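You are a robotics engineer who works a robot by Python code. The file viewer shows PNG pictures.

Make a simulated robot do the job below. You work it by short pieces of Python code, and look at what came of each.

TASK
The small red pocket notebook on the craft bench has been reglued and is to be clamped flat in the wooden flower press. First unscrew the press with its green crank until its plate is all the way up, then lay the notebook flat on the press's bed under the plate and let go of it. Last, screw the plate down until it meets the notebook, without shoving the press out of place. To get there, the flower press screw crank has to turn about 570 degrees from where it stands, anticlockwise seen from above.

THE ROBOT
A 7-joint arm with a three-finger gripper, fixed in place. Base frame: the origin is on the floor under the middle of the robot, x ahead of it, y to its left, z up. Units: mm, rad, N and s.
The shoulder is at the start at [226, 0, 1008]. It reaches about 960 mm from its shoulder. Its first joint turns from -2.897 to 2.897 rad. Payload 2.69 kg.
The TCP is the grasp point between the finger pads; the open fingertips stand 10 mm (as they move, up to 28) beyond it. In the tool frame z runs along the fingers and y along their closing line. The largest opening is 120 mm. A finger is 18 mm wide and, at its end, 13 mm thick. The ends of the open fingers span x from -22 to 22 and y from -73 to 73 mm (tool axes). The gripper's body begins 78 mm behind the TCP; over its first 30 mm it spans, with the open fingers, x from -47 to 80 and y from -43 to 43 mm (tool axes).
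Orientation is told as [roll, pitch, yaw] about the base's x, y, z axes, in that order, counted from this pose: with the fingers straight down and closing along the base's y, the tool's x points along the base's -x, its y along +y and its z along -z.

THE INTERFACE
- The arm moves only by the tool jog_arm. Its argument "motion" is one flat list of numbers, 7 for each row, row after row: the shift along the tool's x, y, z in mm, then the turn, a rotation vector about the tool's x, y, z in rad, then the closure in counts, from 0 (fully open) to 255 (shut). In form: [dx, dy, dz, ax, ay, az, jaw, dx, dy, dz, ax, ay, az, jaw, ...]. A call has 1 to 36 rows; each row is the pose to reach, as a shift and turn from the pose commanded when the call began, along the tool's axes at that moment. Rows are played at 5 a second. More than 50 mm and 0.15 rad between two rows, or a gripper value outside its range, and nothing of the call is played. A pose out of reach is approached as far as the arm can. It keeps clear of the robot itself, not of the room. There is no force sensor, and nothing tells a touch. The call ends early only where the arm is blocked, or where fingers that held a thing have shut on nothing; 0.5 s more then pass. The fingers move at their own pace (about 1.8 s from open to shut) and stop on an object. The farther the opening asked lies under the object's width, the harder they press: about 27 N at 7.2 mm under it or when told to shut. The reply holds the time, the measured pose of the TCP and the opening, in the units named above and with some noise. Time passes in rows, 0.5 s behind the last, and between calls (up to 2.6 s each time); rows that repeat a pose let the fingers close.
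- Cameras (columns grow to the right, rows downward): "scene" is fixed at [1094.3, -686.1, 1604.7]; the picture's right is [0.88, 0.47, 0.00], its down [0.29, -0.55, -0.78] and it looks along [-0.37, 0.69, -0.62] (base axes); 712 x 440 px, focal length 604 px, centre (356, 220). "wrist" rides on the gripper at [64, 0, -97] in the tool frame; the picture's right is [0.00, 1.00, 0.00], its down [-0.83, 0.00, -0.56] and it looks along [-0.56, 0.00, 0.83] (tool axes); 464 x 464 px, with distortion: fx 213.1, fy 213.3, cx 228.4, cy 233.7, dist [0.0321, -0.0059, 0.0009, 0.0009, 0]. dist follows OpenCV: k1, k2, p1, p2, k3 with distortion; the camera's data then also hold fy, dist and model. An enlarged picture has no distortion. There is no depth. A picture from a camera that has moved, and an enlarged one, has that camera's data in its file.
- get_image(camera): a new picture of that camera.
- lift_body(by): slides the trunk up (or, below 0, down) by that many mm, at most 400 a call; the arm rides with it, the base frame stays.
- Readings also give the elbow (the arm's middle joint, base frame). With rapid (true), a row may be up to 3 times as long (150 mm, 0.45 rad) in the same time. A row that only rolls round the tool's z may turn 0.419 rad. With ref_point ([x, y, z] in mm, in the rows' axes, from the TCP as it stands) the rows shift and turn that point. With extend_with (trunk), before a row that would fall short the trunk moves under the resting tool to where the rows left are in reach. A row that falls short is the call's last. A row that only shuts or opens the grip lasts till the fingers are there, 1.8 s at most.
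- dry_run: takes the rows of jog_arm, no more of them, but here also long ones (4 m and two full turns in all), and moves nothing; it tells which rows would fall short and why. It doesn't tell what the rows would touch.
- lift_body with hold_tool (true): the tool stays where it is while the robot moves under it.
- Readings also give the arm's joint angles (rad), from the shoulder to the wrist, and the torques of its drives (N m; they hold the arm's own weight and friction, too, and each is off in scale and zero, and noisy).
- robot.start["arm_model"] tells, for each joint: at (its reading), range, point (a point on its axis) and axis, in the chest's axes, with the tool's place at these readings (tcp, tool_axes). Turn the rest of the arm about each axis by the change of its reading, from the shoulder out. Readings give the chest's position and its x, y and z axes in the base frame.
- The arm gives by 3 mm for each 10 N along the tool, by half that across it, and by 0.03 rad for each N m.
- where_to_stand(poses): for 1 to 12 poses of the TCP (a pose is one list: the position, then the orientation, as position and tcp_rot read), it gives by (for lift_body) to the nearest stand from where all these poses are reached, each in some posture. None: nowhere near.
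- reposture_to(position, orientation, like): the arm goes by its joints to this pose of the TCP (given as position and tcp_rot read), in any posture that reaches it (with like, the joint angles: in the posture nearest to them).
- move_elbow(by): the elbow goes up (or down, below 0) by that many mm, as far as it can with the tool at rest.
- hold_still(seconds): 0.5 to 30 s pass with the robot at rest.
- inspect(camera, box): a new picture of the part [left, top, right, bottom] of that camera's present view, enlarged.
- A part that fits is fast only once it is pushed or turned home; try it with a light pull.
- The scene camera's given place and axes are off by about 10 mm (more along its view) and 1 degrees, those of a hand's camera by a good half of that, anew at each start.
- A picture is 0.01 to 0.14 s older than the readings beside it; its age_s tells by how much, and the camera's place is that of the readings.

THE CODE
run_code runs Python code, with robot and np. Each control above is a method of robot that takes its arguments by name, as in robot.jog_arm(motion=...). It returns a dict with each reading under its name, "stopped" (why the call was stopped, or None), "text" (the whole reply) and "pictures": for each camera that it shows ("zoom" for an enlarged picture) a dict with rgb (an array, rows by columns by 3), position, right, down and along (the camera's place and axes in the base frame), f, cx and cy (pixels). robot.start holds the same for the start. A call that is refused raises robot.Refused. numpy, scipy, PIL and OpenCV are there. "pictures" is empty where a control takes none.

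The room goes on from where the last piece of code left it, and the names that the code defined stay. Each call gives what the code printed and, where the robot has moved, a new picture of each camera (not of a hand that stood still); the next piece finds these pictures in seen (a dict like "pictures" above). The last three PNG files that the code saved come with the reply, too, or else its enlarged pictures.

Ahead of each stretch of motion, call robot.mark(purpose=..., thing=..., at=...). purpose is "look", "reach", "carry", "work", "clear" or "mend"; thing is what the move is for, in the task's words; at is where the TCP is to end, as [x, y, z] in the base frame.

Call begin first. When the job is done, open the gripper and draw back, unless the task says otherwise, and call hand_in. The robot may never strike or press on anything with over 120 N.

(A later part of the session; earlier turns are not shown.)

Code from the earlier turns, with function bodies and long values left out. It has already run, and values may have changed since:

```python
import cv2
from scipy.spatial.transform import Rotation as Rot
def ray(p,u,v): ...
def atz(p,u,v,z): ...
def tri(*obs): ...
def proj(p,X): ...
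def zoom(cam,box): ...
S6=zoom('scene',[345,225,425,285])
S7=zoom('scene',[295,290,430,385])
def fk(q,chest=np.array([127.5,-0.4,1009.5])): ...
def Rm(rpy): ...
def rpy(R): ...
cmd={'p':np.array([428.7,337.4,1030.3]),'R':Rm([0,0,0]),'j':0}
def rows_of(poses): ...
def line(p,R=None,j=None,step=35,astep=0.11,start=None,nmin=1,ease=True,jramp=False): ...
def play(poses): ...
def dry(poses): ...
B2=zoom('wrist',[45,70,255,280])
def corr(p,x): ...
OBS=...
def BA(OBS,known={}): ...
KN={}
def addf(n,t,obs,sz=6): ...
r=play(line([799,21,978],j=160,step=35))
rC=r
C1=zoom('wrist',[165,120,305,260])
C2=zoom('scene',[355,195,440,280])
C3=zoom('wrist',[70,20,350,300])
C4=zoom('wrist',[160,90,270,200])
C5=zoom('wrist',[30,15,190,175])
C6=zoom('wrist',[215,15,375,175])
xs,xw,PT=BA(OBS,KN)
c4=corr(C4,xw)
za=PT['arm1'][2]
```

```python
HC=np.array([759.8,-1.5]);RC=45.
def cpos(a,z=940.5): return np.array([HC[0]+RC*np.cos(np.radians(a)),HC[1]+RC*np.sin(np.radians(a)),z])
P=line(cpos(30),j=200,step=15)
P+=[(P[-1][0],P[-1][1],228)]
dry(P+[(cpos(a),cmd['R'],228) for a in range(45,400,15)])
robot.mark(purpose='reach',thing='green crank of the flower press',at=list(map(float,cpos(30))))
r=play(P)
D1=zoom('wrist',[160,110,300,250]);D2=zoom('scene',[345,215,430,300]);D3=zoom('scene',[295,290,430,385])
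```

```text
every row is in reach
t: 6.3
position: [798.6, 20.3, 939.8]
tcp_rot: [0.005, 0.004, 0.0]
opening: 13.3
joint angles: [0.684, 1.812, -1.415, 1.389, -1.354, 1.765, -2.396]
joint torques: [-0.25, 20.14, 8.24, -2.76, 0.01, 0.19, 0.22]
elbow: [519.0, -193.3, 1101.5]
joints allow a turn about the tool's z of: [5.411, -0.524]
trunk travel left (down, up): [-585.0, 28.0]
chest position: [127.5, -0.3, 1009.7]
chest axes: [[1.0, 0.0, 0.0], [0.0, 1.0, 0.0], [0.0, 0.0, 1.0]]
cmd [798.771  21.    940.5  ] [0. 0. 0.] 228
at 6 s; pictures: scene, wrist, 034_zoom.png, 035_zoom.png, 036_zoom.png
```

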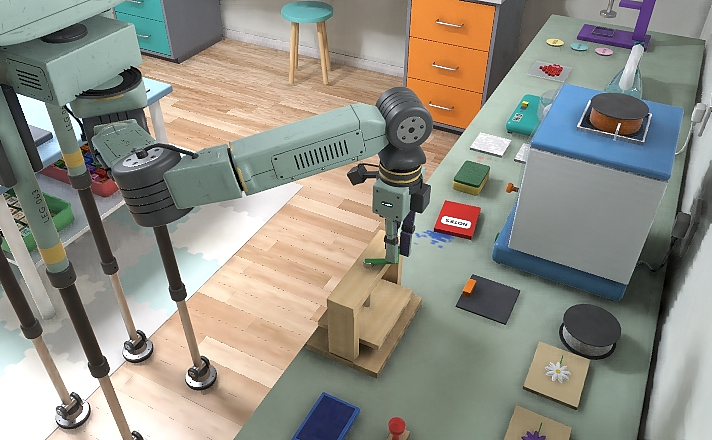

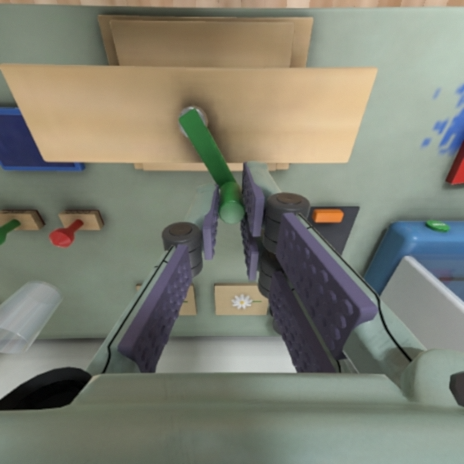

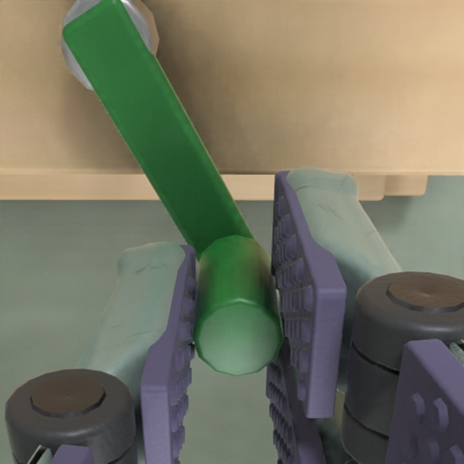

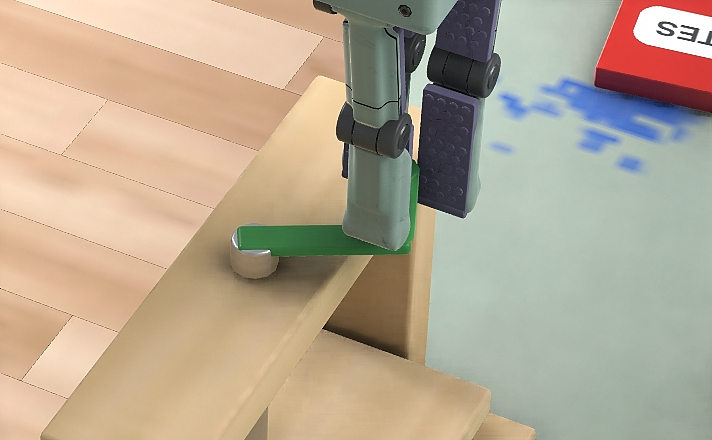

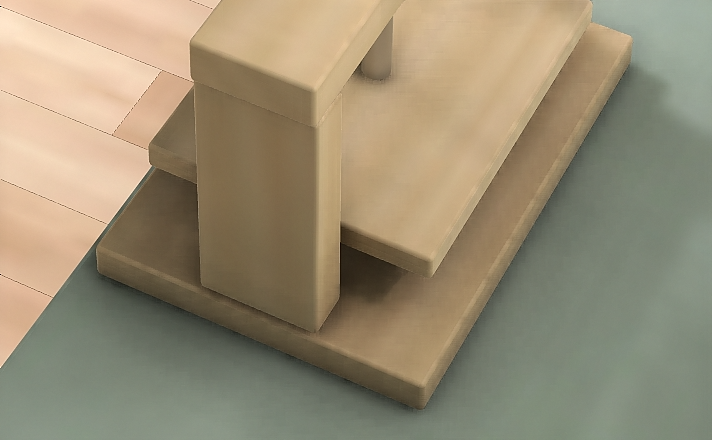

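```python
robot.mark(purpose='work',thing='green crank of the flower press',at=list(map(float,cpos(600))))
r=play([(cpos(a),cmd['R'],228) for a in [35,43,53,64,75,86,97,107,115,120]])
def look():
    return zoom('wrist',[130,110,330,310]),zoom('scene',[325,215,410,300]),zoom('scene',[295,290,430,385])
E1,E2,E3=look()
```

```text
t: 8.7
position: [734.9, 39.6, 939.7]
tcp_rot: [0.01, 0.005, 0.005]
opening: 14.8
joint angles: [0.785, 1.813, -1.363, 1.653, -1.299, 1.749, -2.225]
joint torques: [3.18, 19.22, 9.23, -4.15, -1.32, 0.81, 0.28]
elbow: [495.1, -219.8, 1101.0]
joints allow a turn about the tool's z of: [5.236, -0.698]
trunk travel left (down, up): [-585.0, 28.0]
chest position: [127.5, -0.1, 1009.6]
chest axes: [[1.0, 0.0, 0.0], [0.0, 1.0, -0.0003], [0.0, 0.0003, 1.0]]
cmd [737.3    37.471 940.5  ] [0. 0. 0.] 228
at 9 s; pictures: scene, wrist, 039_zoom.png, 040_zoom.png, 041_zoom.png
```

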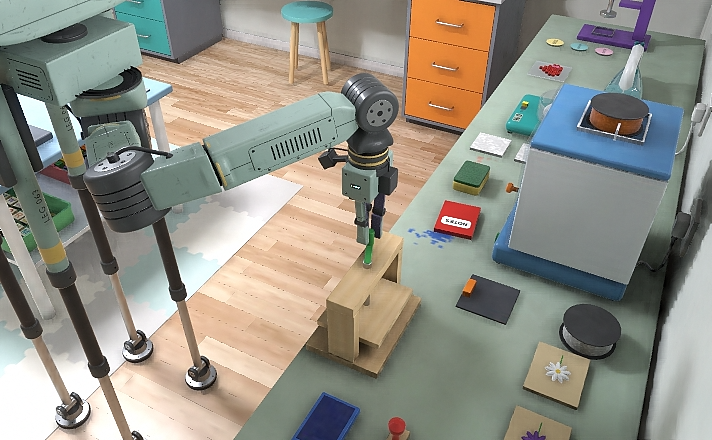

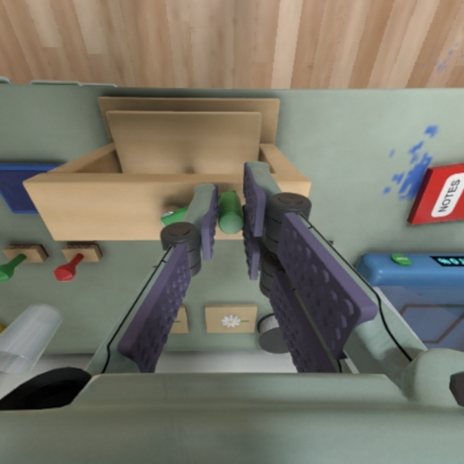

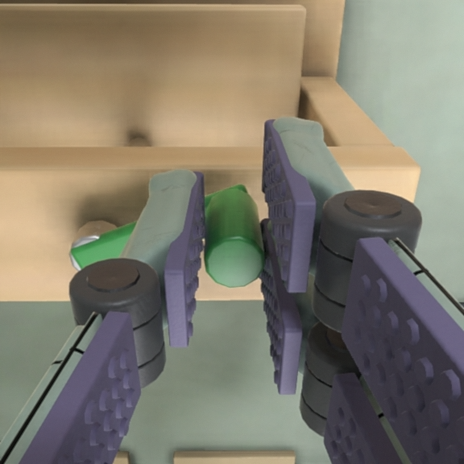

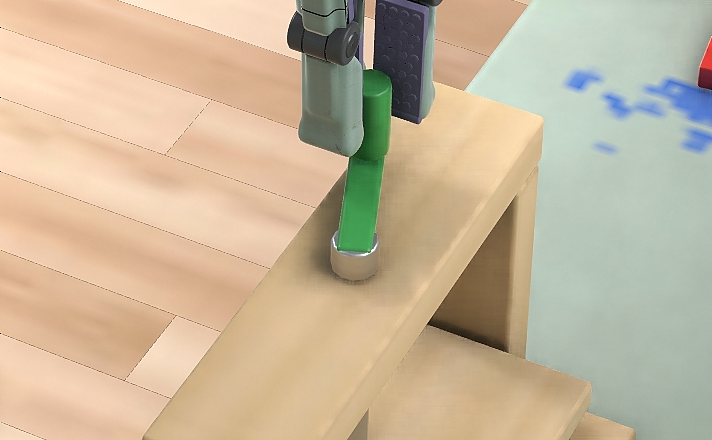

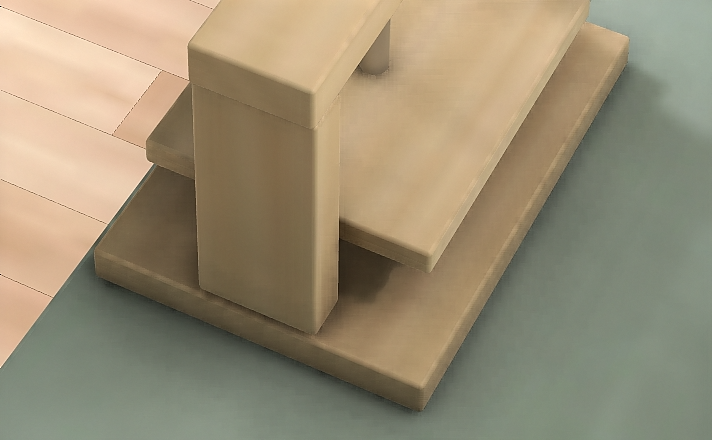

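```python
e2=corr(E2,xs);e1=corr(E1,xw)
print('hub now',atz(e2,354,243,903),'before',atz(corr(D2,xs),254,241,903),atz(corr(S6,xs),230,266,903))
print('knob top',atz(e2,372,82,933.3),atz(e1,235,262,933.3),tri((e2,372,82),(e1,235,262)))
print('knob top before',atz(corr(D1,xw),238,338,933.3))
print('hub wrist',atz(e1,95,254,903), 'arm end corners',atz(e1,69,250,905),atz(e2,338,249,905),atz(e2,371,251,905))
def shift(a,b,u,v,h=22,s=14):
    A=cv2.cvtColor(a['rgb'],cv2.COLOR_RGB2GRAY).astype(np.float32);Bb=cv2.cvtColor(b['rgb'],cv2.COLOR_RGB2GRAY).astype(np.float32)
    A=cv2.copyMakeBorder(A,80,80,80,80,cv2.BORDER_REPLICATE);Bb=cv2.copyMakeBorder(Bb,80,80,80,80,cv2.BORDER_REPLICATE);u+=80;v+=80
    m=cv2.matchTemplate(Bb[v-h-s:v+h+s,u-h-s:u+h+s],A[v-h:v+h,u-h:u+h],cv2.TM_CCOEFF_NORMED)
    m=cv2.resize(m,None,fx=5,fy=5,interpolation=cv2.INTER_CUBIC);y,x=np.unravel_index(m.argmax(),m.shape)
    return np.array([(x-2)/5-s,(y-2)/5-s])
def press_shift(Z):
    out=[]
    for u,v,z in [(96,248,758),(425,386,758),(632,36,758),(190,40,891)]:
        d=shift(S7,Z,u,v);c=corr(S7,xs);out.append((atz(c,u+d[0],v+d[1],z)-atz(c,u,v,z))[:2])
    print('press shift',np.array(out).round(1).tolist());return np.array(out)
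press_shift(E3);print(shift(S7,E3,433,265))
E4=zoom('wrist',[150,160,270,280]);E5=zoom('scene',[335,215,400,280])
```

```text
hub now [759.291  -3.092 903.   ] before [759.901  -1.7   903.   ] [759.625  -1.075 903.   ]
knob top [743.98   39.904 933.3  ] [744.21   40.091 933.3  ] (array([744.1,  40. , 933.4]), [0.1, 0.1])
knob top before [798.351  19.842 933.3  ]
hub wrist [759.596  -2.055 903.   ] arm end corners [757.106  -9.082 905.   ] [756.923  -9.957 905.   ] [766.798  -5.889 905.   ]
press shift [[-0.0, -1.4], [-0.0, -0.8], [-1.3, -0.8], [-0.1, -1.3]]
[-1.  -5.4]
at 9 s; pictures: 043_zoom.png, 044_zoom.png
```

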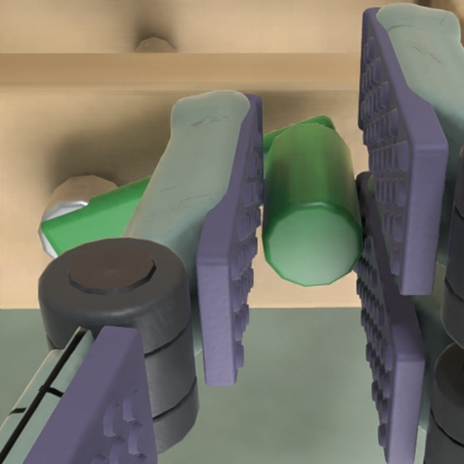

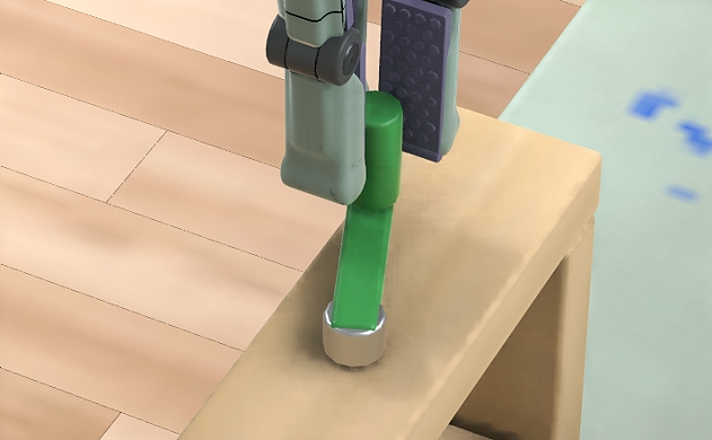

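```python
def rows_of(poses):
    out=[];prev=np.zeros(3)
    for p,R,j in poses:
        rv=Rot.from_matrix(cmd['R'].T@R).as_rotvec();n=np.linalg.norm(rv)
        if n>1e-6:
            rv=min([rv+k*2*np.pi*rv/n for k in(-1,0,1)],key=lambda v:np.linalg.norm(v-prev))
        prev=rv
        out+=list(cmd['R'].T@(np.array(p)-cmd['p']))+list(rv)+[float(j)]
    return [round(float(x),6) for x in out]
def Ry(d): return Rm([0,0,np.radians(d)])
kp=np.array([744.,40.3,940.5])
P=[(kp,Ry(0),190)]+[(kp,Ry(y),190) for y in np.linspace(-12,-250,12)]
dry(P)
HC=np.array([759.5,-2.3])
Q=[(cpos(a),Ry(a-360),220) for a in range(120,391,30)]
dry(P+Q)
```

```text
every row is in reach
every row is in reach
at 9 s; pictures: scene, wrist
```

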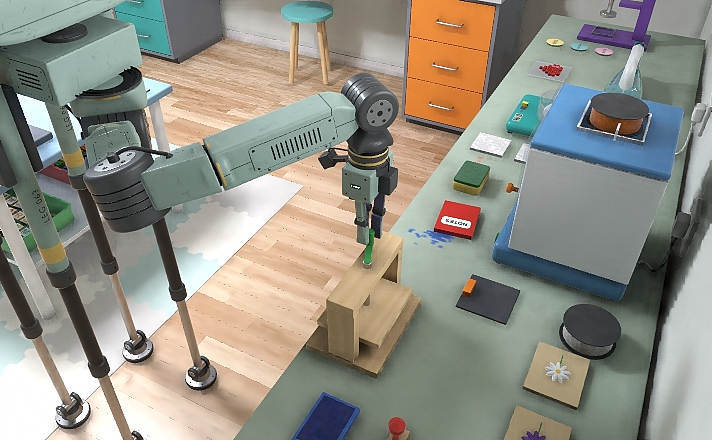

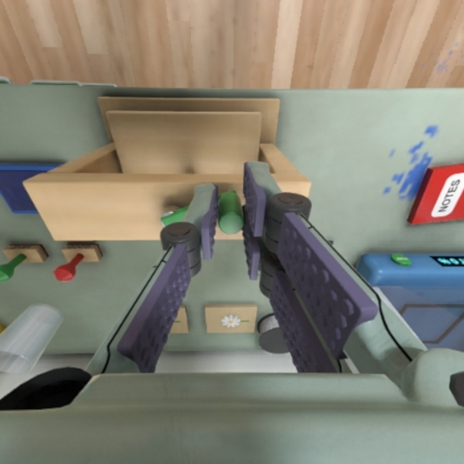

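```python
robot.mark(purpose='mend',thing='green crank of the flower press',at=list(map(float,kp)))
r=play(P)
F1,F2,F3=look();press_shift(F3)
```

```text
t: 11.7
position: [743.7, 40.1, 940.3]
tcp_rot: [-0.001, 0.0, 1.917]
opening: 30.7
joint angles: [0.787, 1.944, -1.491, 1.628, -1.194, 1.625, 2.089]
joint torques: [-0.14, 17.95, 9.04, -3.33, -0.03, 0.03, 0.29]
elbow: [485.9, -210.9, 1142.1]
joints allow a turn about the tool's z of: [0.873, -5.061]
trunk travel left (down, up): [-585.0, 28.0]
chest position: [125.2, -0.3, 1009.3]
chest axes: [[1.0, 0.0, -0.0001], [0.0, 1.0, 0.0001], [0.0001, -0.0001, 1.0]]
cmd [744.   40.3 940.5] [0.   0.   1.92] 190
press shift [[-0.0, -1.4], [-0.0, -0.8], [-1.3, -0.8], [-0.0, -1.4]]
at 12 s; pictures: scene, wrist, 049_zoom.png, 050_zoom.png, 051_zoom.png
```

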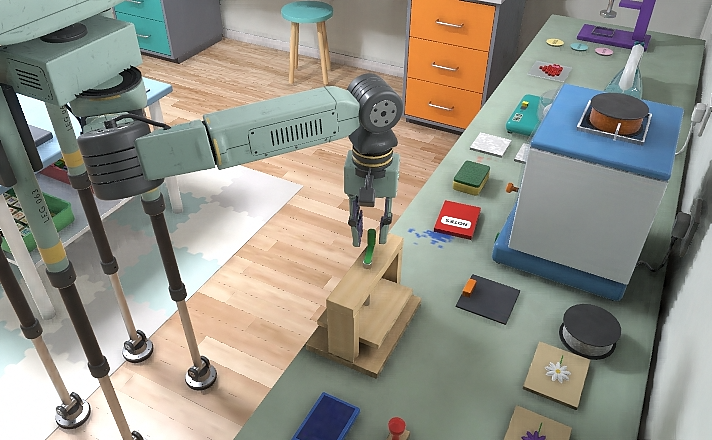

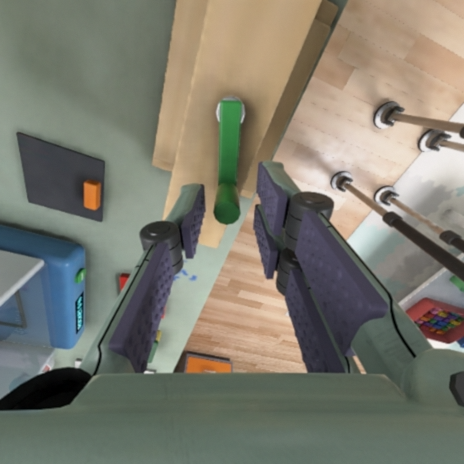

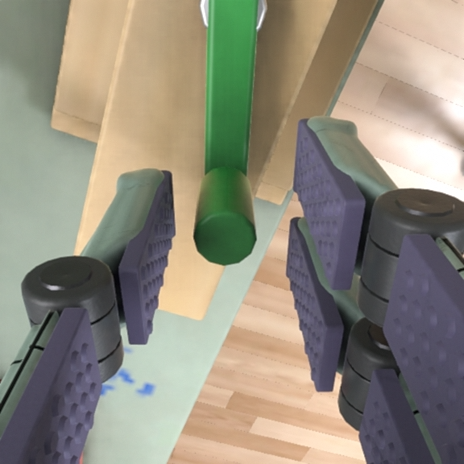

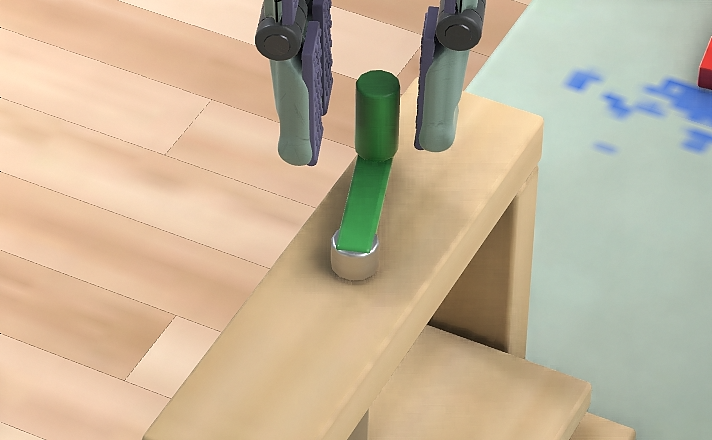

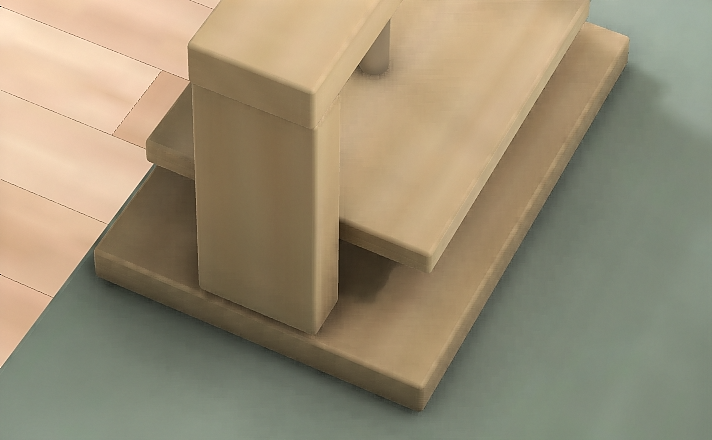

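```python
def arc(a0,a1,y0,y1,j,z=940.5):
    n=int(np.ceil(max(abs(y1-y0)/8.4,abs(a1-a0)/10)))
    return [(cpos(a0+(a1-a0)*i/n,z),Ry(y0+(y1-y0)*i/n),j) for i in range(1,n+1)]
w=corr(seen['wrist'],xw);print('hub',atz(w,230.5,112,903),'knob',atz(corr(F1,xw),225,239,933.3))
robot.mark(purpose='work',thing='green crank of the flower press',at=list(map(float,cpos(405))))
r=play(arc(110,210,-250,-150,220))
def look():
    return zoom('wrist',[140,85,320,265]),zoom('scene',[325,215,410,300]),zoom('scene',[295,290,430,385])
G1,G2,G3=look();press_shift(G3)
```

```text
hub [761.318  -1.465 903.   ] knob [747.548  41.105 933.3  ]
t: 14.5
position: [720.8, -25.2, 942.0]
tcp_rot: [-0.001, -0.002, -2.615]
opening: 16.8
joint angles: [0.948, 1.817, -1.349, 1.721, -1.29, 1.749, 0.298]
joint torques: [-0.37, 17.83, 8.76, -2.61, -0.1, 0.0, 0.25]
elbow: [456.7, -261.9, 1106.0]
joints allow a turn about the tool's z of: [2.793, -3.316]
trunk travel left (down, up): [-585.0, 28.0]
chest position: [125.0, -0.2, 1009.2]
chest axes: [[1.0, 0.0, 0.0001], [0.0, 1.0, 0.0], [-0.0001, 0.0, 1.0]]
cmd [720.529 -24.8   940.5  ] [ 0.     0.    -2.618] 220
press shift [[-0.0, -1.4], [-0.0, -0.8], [-1.3, -0.8], [-0.0, -1.4]]
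at 14 s; pictures: scene, wrist, 054_zoom.png, 055_zoom.png, 056_zoom.png
```

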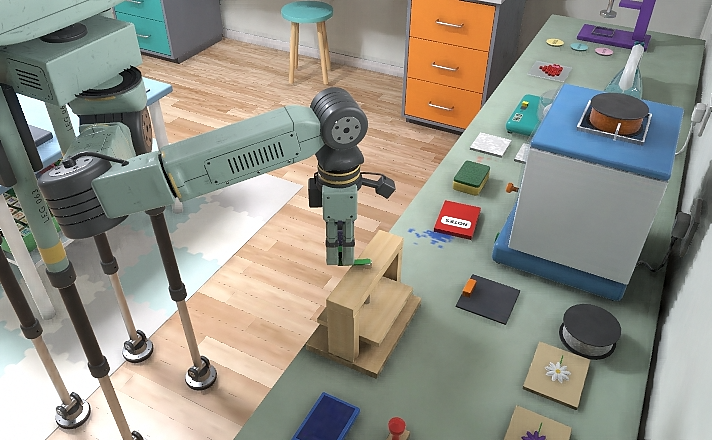

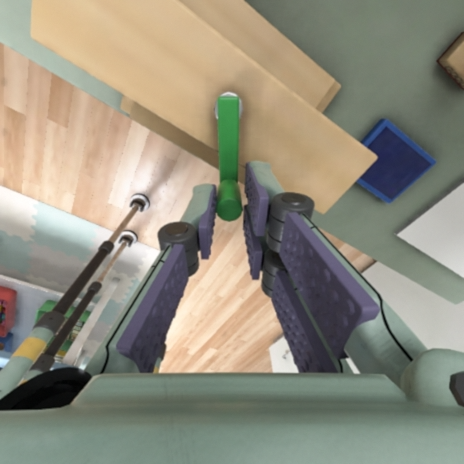

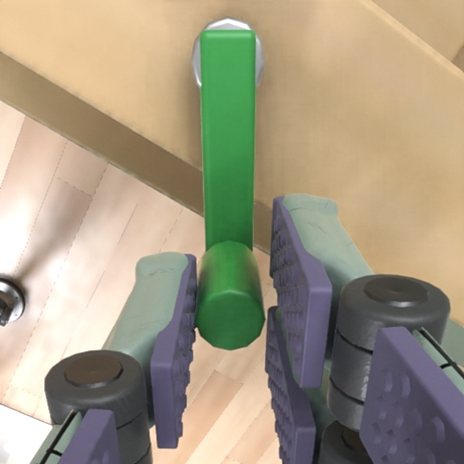

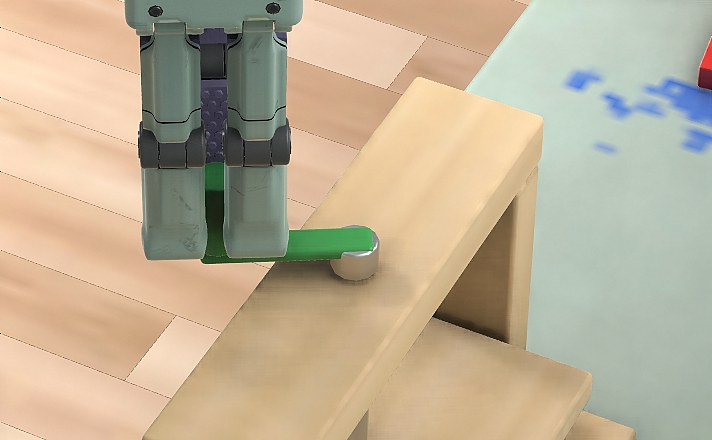

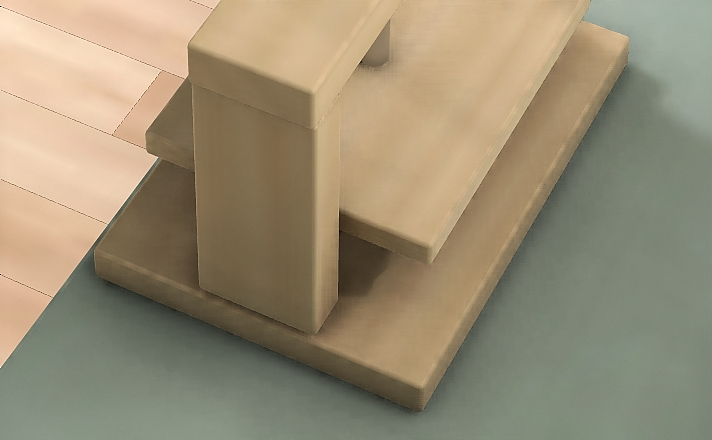

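```python
robot.mark(purpose='work',thing='green crank of the flower press',at=list(map(float,cpos(410))))
r=play(arc(210,410,-150,24,220))
G1,G2,G3=look();press_shift(G3)
```

```text
t: 19.2
position: [787.8, 31.8, 940.8]
tcp_rot: [-0.001, -0.003, 0.422]
opening: 16.8
joint angles: [0.686, 1.799, -1.393, 1.442, -1.365, 1.772, -2.766]
joint torques: [-0.27, 20.78, 8.95, -2.47, 0.05, 0.02, 0.23]
elbow: [518.2, -196.6, 1097.7]
joints allow a turn about the tool's z of: [5.934, -0.175]
trunk travel left (down, up): [-585.0, 28.0]
chest position: [125.0, -0.3, 1009.0]
chest axes: [[1.0, 0.0, 0.0001], [0.0, 1.0, 0.0001], [-0.0001, -0.0001, 1.0]]
cmd [788.425  32.172 940.5  ] [0.    0.    0.419] 220
press shift [[-0.0, -1.4], [-0.0, -0.8], [-1.3, -0.8], [-0.1, -1.3]]
at 19 s; pictures: scene, wrist, 059_zoom.png, 060_zoom.png, 061_zoom.png
```

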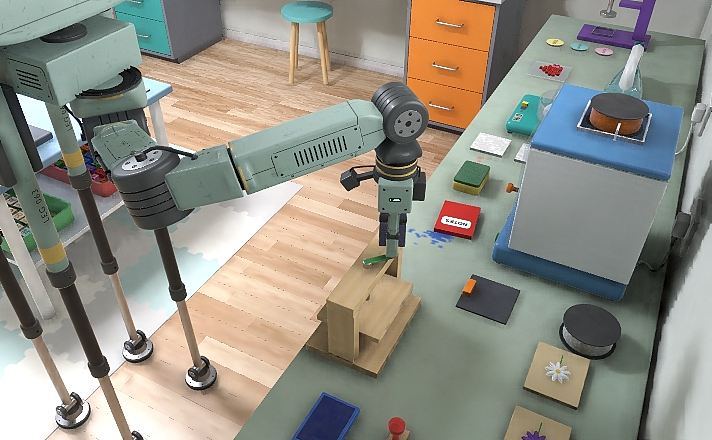

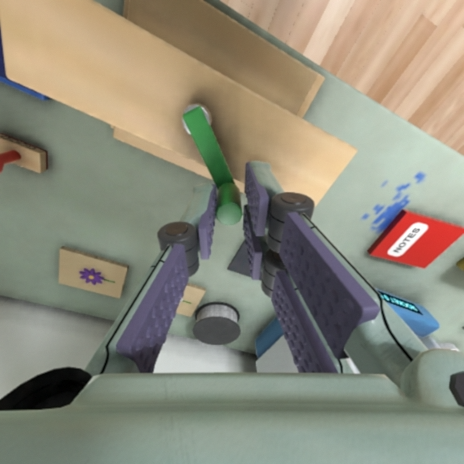

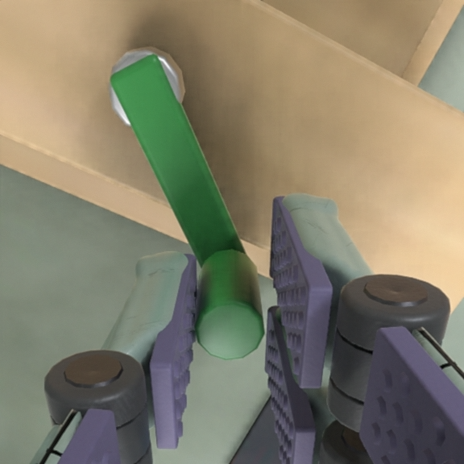

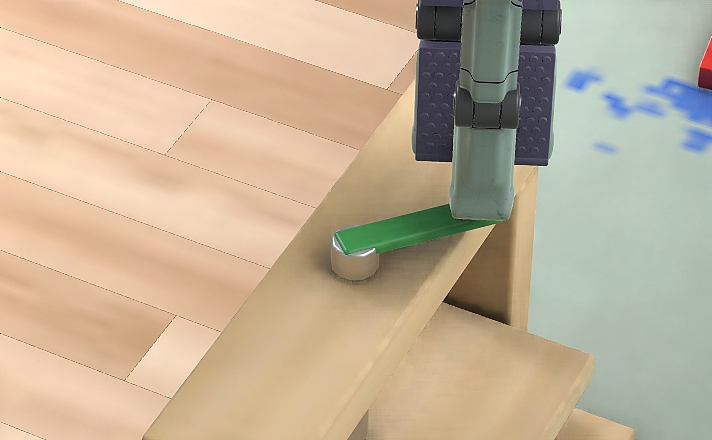

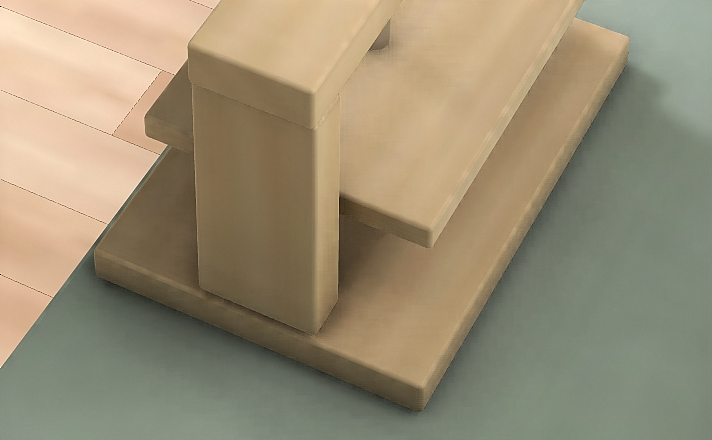

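```python
def rollback(y0,y1,j=198):
    n=int(np.ceil(abs(y1-y0)/22))
    return [(cmd['p'].copy(),Ry(y),j) for y in np.linspace(y0,y1,n+1)[1:]]
robot.mark(purpose='work',thing='green crank of the flower press',at=list(map(float,cpos(600))))
r=play(rollback(24,-144)+arc(410,592,-144,16,220))
G1,G2,G3=look();press_shift(G3)
```

```text
t: 25.2
position: [731.4, -37.2, 940.3]
tcp_rot: [0.005, 0.002, 0.282]
opening: 16.8
joint angles: [0.946, 1.815, -1.358, 1.672, -1.295, 1.751, -2.646]
joint torques: [-0.91, 17.55, 8.77, -2.65, -0.05, 0.04, 0.24]
elbow: [457.3, -262.9, 1103.1]
joints allow a turn about the tool's z of: [5.76, -0.349]
trunk travel left (down, up): [-585.0, 28.0]
chest position: [125.8, 0.2, 1006.8]
chest axes: [[1.0, 0.0, 0.0], [0.0, 1.0, 0.0], [0.0, 0.0, 1.0]]
cmd [731.795 -37.76  940.5  ] [0.    0.    0.279] 220
press shift [[-0.0, -1.4], [-0.0, -0.8], [-1.3, -0.8], [-3.0, -1.9]]
at 25 s; pictures: scene, wrist, 064_zoom.png, 065_zoom.png, 066_zoom.png
```

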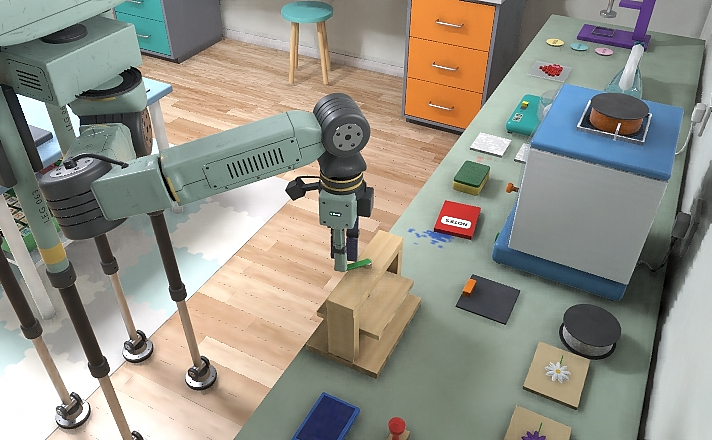

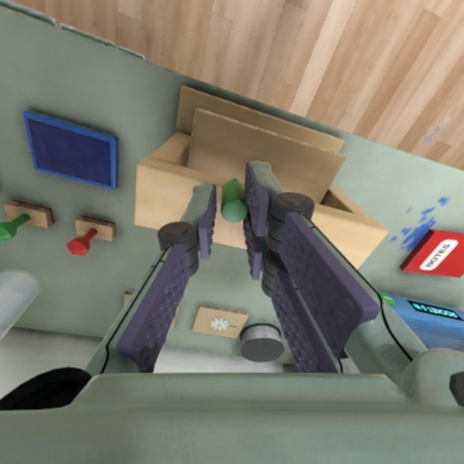

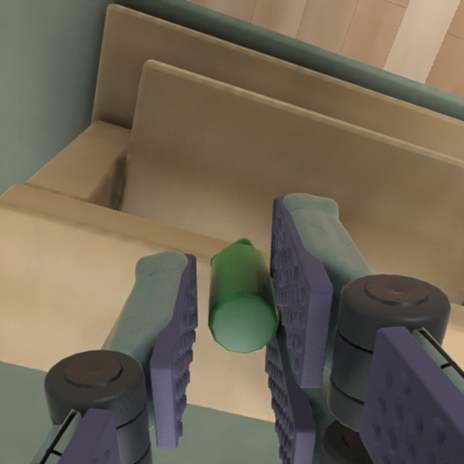

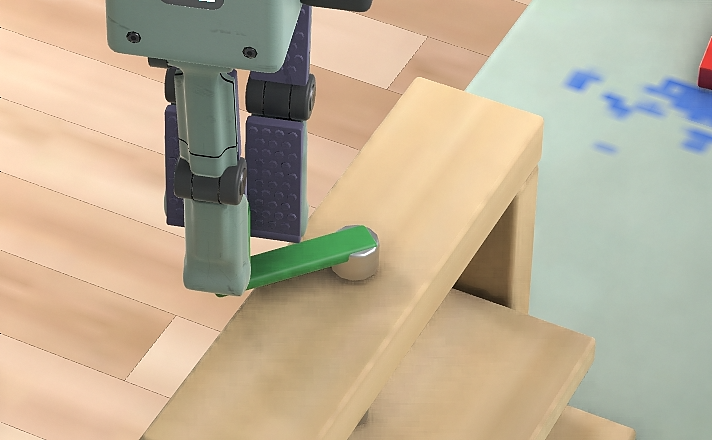

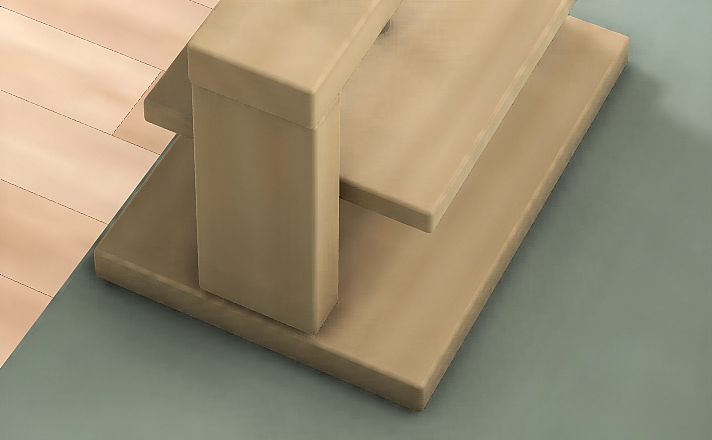

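```python
from scipy.ndimage import map_coordinates
def crank_angle(Z,hub=np.array([759.3,-3.0])):
    c=corr(Z,xs);im=Z['rgb'].astype(float)
    g=((im[...,1]>1.45*im[...,0])&(im[...,1]>1.3*im[...,2])).astype(float)
    best=[]
    rr,ww=np.meshgrid(np.arange(8,34,1.),np.arange(-8,8.1,0.5))
    A=np.arange(0,360,0.5)
    for a in np.radians(A):
        X=np.stack([hub[0]+rr*np.cos(a)-ww*np.sin(a),hub[1]+rr*np.sin(a)+ww*np.cos(a),903+0*rr],-1).reshape(-1,3)
        uv=proj(c,X);best.append((map_coordinates(g,[uv[:,1],uv[:,0]],order=1)*(1-(ww.ravel()/9)**2)).sum())
    return A[int(np.argmax(best))]
print('start',crank_angle(S6,np.array([759.6,-1.3])),'F',crank_angle(F2),'now',crank_angle(G2))
r=play([(cpos(a),Ry(y),220) for a,y in [(596,19),(600,22),(603,24),(605,25)]])
G1,G2,G3=look();press_shift(G3);print(crank_angle(G2))
```

```text
start 27.5 F 106.5 now 229.5
t: 26.5
position: [741.4, -41.5, 939.9]
tcp_rot: [0.0, 0.003, 0.437]
opening: 16.8
joint angles: [0.93, 1.805, -1.356, 1.639, -1.318, 1.765, -2.82]
joint torques: [-0.96, 18.58, 9.06, -3.04, -0.09, 0.15, 0.23]
elbow: [464.6, -260.5, 1098.4]
joints allow a turn about the tool's z of: [5.934, -0.175]
trunk travel left (down, up): [-585.0, 28.0]
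chest position: [125.8, 0.2, 1006.8]
chest axes: [[1.0, 0.0, 0.0], [0.0, 1.0, 0.0], [0.0, 0.0, 1.0]]
cmd [740.482 -43.084 940.5  ] [0.    0.    0.436] 220
press shift [[-0.0, -1.4], [-0.0, -0.8], [-1.3, -0.8], [-3.1, -1.7]]
243.0
at 26 s; pictures: scene, wrist, 069_zoom.png, 070_zoom.png, 071_zoom.png
```

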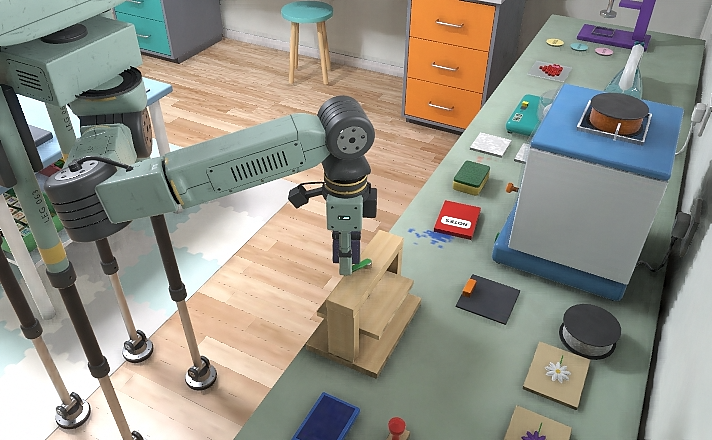

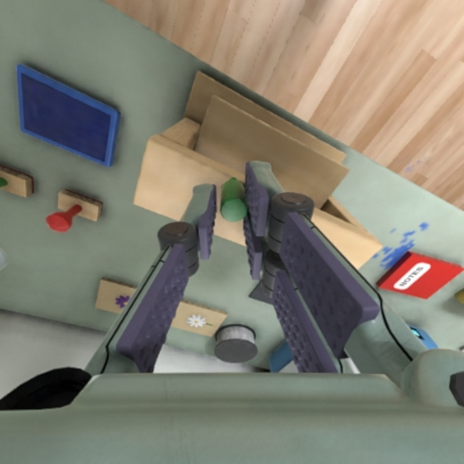

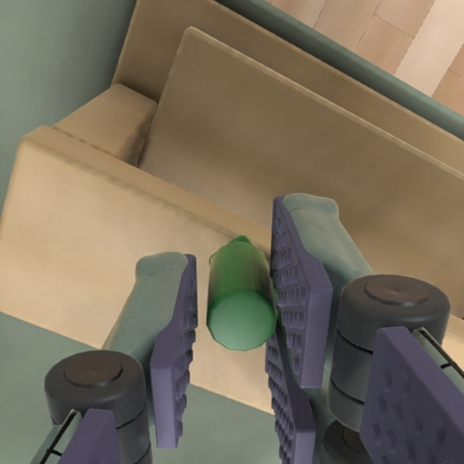

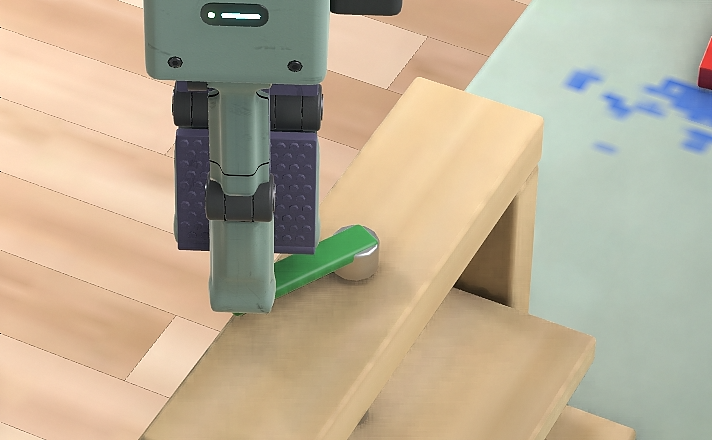

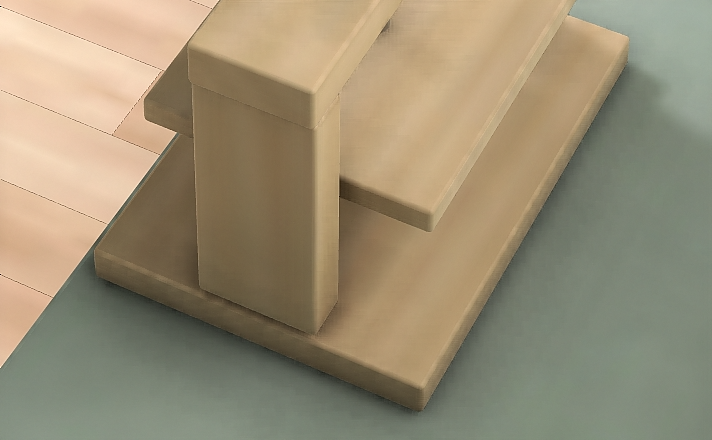

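```python
Gp=G3
r=play([(cpos(a),Ry(y),220) for a,y in [(609,27),(612,29),(615,30)]])
G1,G2,G3=look();press_shift(G3);print(crank_angle(G2),shift(Gp,G3,433,220))
```

```text
t: 27.5
position: [748.1, -44.3, 940.5]
tcp_rot: [0.001, 0.005, 0.522]
opening: 16.8
joint angles: [0.915, 1.798, -1.358, 1.602, -1.33, 1.775, -2.927]
joint torques: [-0.94, 18.33, 9.04, -2.82, -0.25, 0.05, 0.23]
elbow: [466.0, -254.8, 1097.3]
joints allow a turn about the tool's z of: [5.934, 0.0]
trunk travel left (down, up): [-585.0, 28.0]
chest position: [125.7, 0.2, 1006.8]
chest axes: [[1.0, 0.0, 0.0001], [0.0, 1.0, 0.0], [-0.0001, 0.0, 1.0]]
cmd [747.853 -45.767 940.5  ] [0.    0.    0.524] 220
press shift [[-0.0, -1.4], [-0.0, -0.8], [-1.3, -0.8], [-3.2, -1.9]]
260.0 [ 0. -1.]
at 28 s; pictures: scene, wrist, 074_zoom.png, 075_zoom.png, 076_zoom.png
```

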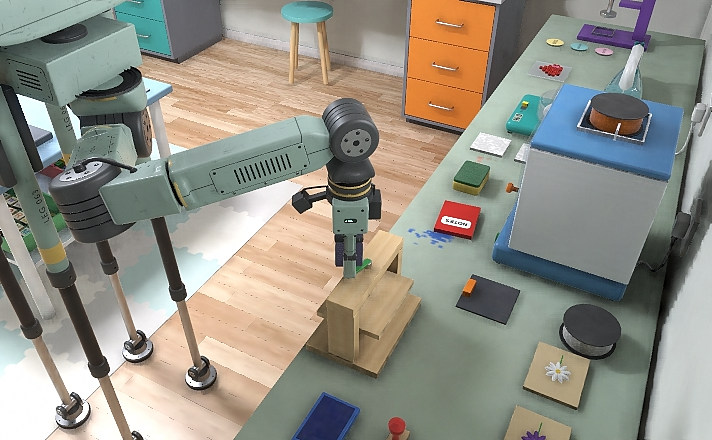

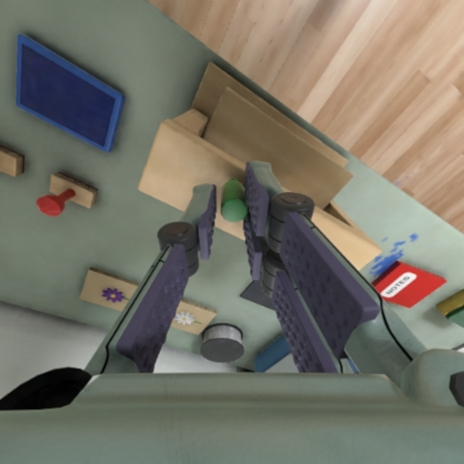

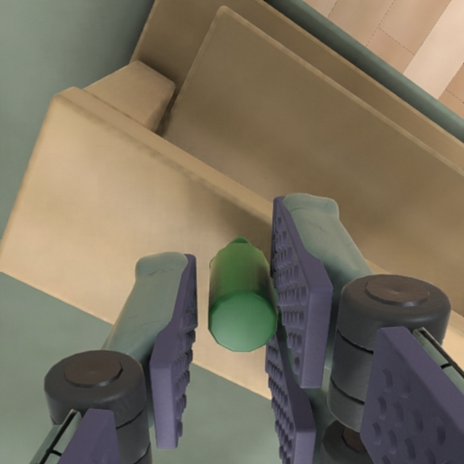

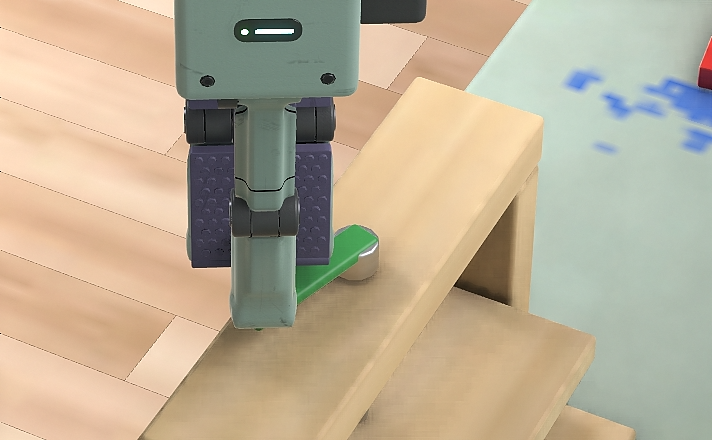

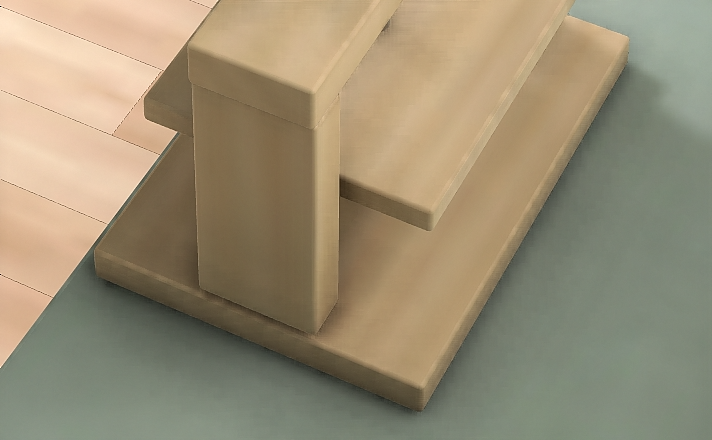

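```python
Gp=G3
robot.mark(purpose='work',thing='green crank of the flower press',at=list(map(float,cpos(626))))
r=play(rollback(30,-102)+[(cpos(a),Ry(a-720),220) for a in (618,621,624,626)])
G1,G2,G3=look();press_shift(G3);print(crank_angle(G2),shift(Gp,G3,433,220))
def plate_z(Z,u,v,xy=None):
    o,d=ray(corr(Z,xs),u,v);t=((xy-o[:2])@d[:2])/(d[:2]@d[:2]);return (o+t*d)
pc=atz(corr(S7,xs),431,278,785)[:2]+[0,-0.9];print(pc,plate_z(G3,430,230,pc))
```

```text
t: 29.8
position: [756.5, -46.1, 940.4]
tcp_rot: [0.002, 0.001, -1.642]
opening: 16.8
joint angles: [0.922, 1.927, -1.491, 1.574, -1.213, 1.642, -0.82]
joint torques: [0.07, 18.13, 9.42, -3.68, -0.13, -0.06, 0.24]
elbow: [459.0, -245.3, 1136.0]
joints allow a turn about the tool's z of: [3.84, -2.094]
trunk travel left (down, up): [-585.0, 28.0]
chest position: [126.1, 0.2, 1008.8]
chest axes: [[1.0, 0.0, 0.0], [0.0, 1.0, 0.0001], [0.0, -0.0001, 1.0]]
cmd [756.361 -47.19  940.5  ] [ 0.     0.    -1.641] 220
press shift [[-0.0, -1.4], [-0.0, -0.8], [-1.3, -0.8], [-3.2, -1.9]]
222.0 [ 0. -1.]
[818.489 -75.339] [817.904 -75.6   812.607]
at 30 s; pictures: scene, wrist, 079_zoom.png, 080_zoom.png, 081_zoom.png
```

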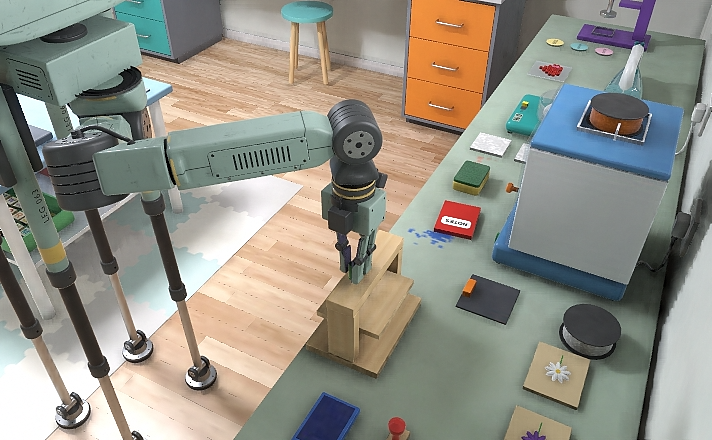

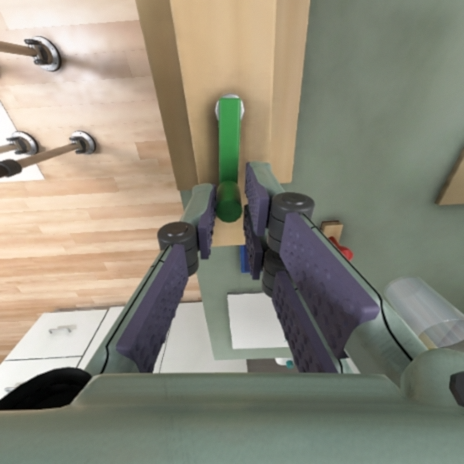

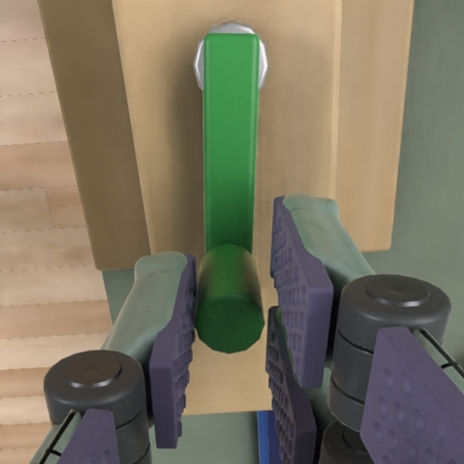

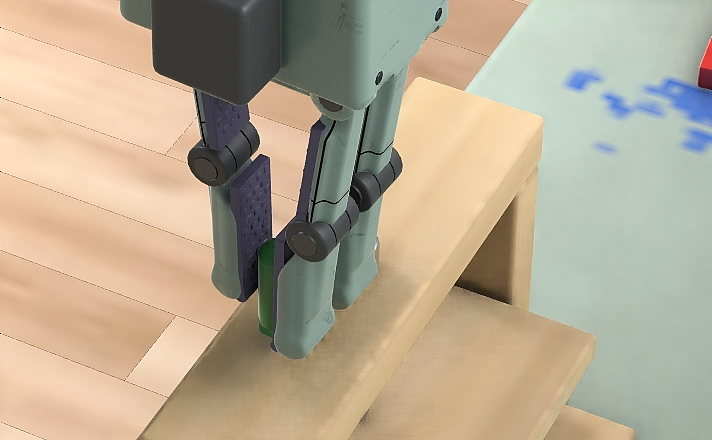

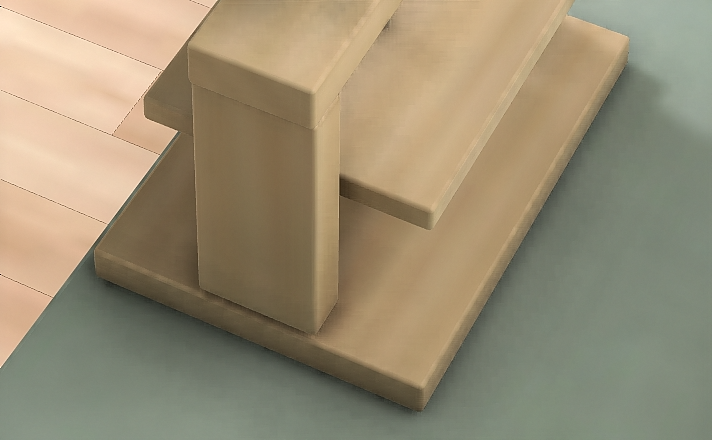

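```python
Gp=G3
r=play([(cpos(a),Ry(a-720),220) for a in (630,633,636)])
G1,G2,G3=look();press_shift(G3);print(shift(Gp,G3,433,220))
```

```text
t: 30.8
position: [763.3, -46.6, 941.8]
tcp_rot: [-0.008, 0.001, -1.463]
opening: 18.2
joint angles: [0.899, 1.909, -1.484, 1.538, -1.229, 1.67, -1.009]
joint torques: [-0.76, 18.09, 9.05, -4.65, -1.15, -0.74, 0.23]
elbow: [462.0, -245.9, 1129.8]
joints allow a turn about the tool's z of: [4.014, -1.92]
trunk travel left (down, up): [-585.0, 28.0]
chest position: [125.7, 0.2, 1009.0]
chest axes: [[1.0, 0.0, 0.0006], [0.0, 1.0, 0.0], [-0.0006, 0.0, 1.0]]
cmd [764.204 -47.053 940.5  ] [ 0.     0.    -1.466] 220
press shift [[0.0, 0.0], [1.7, -0.9], [-1.2, -0.7], [-2.1, -2.7]]
[4. 1.]
at 31 s; pictures: scene, wrist, 084_zoom.png, 085_zoom.png, 086_zoom.png
```

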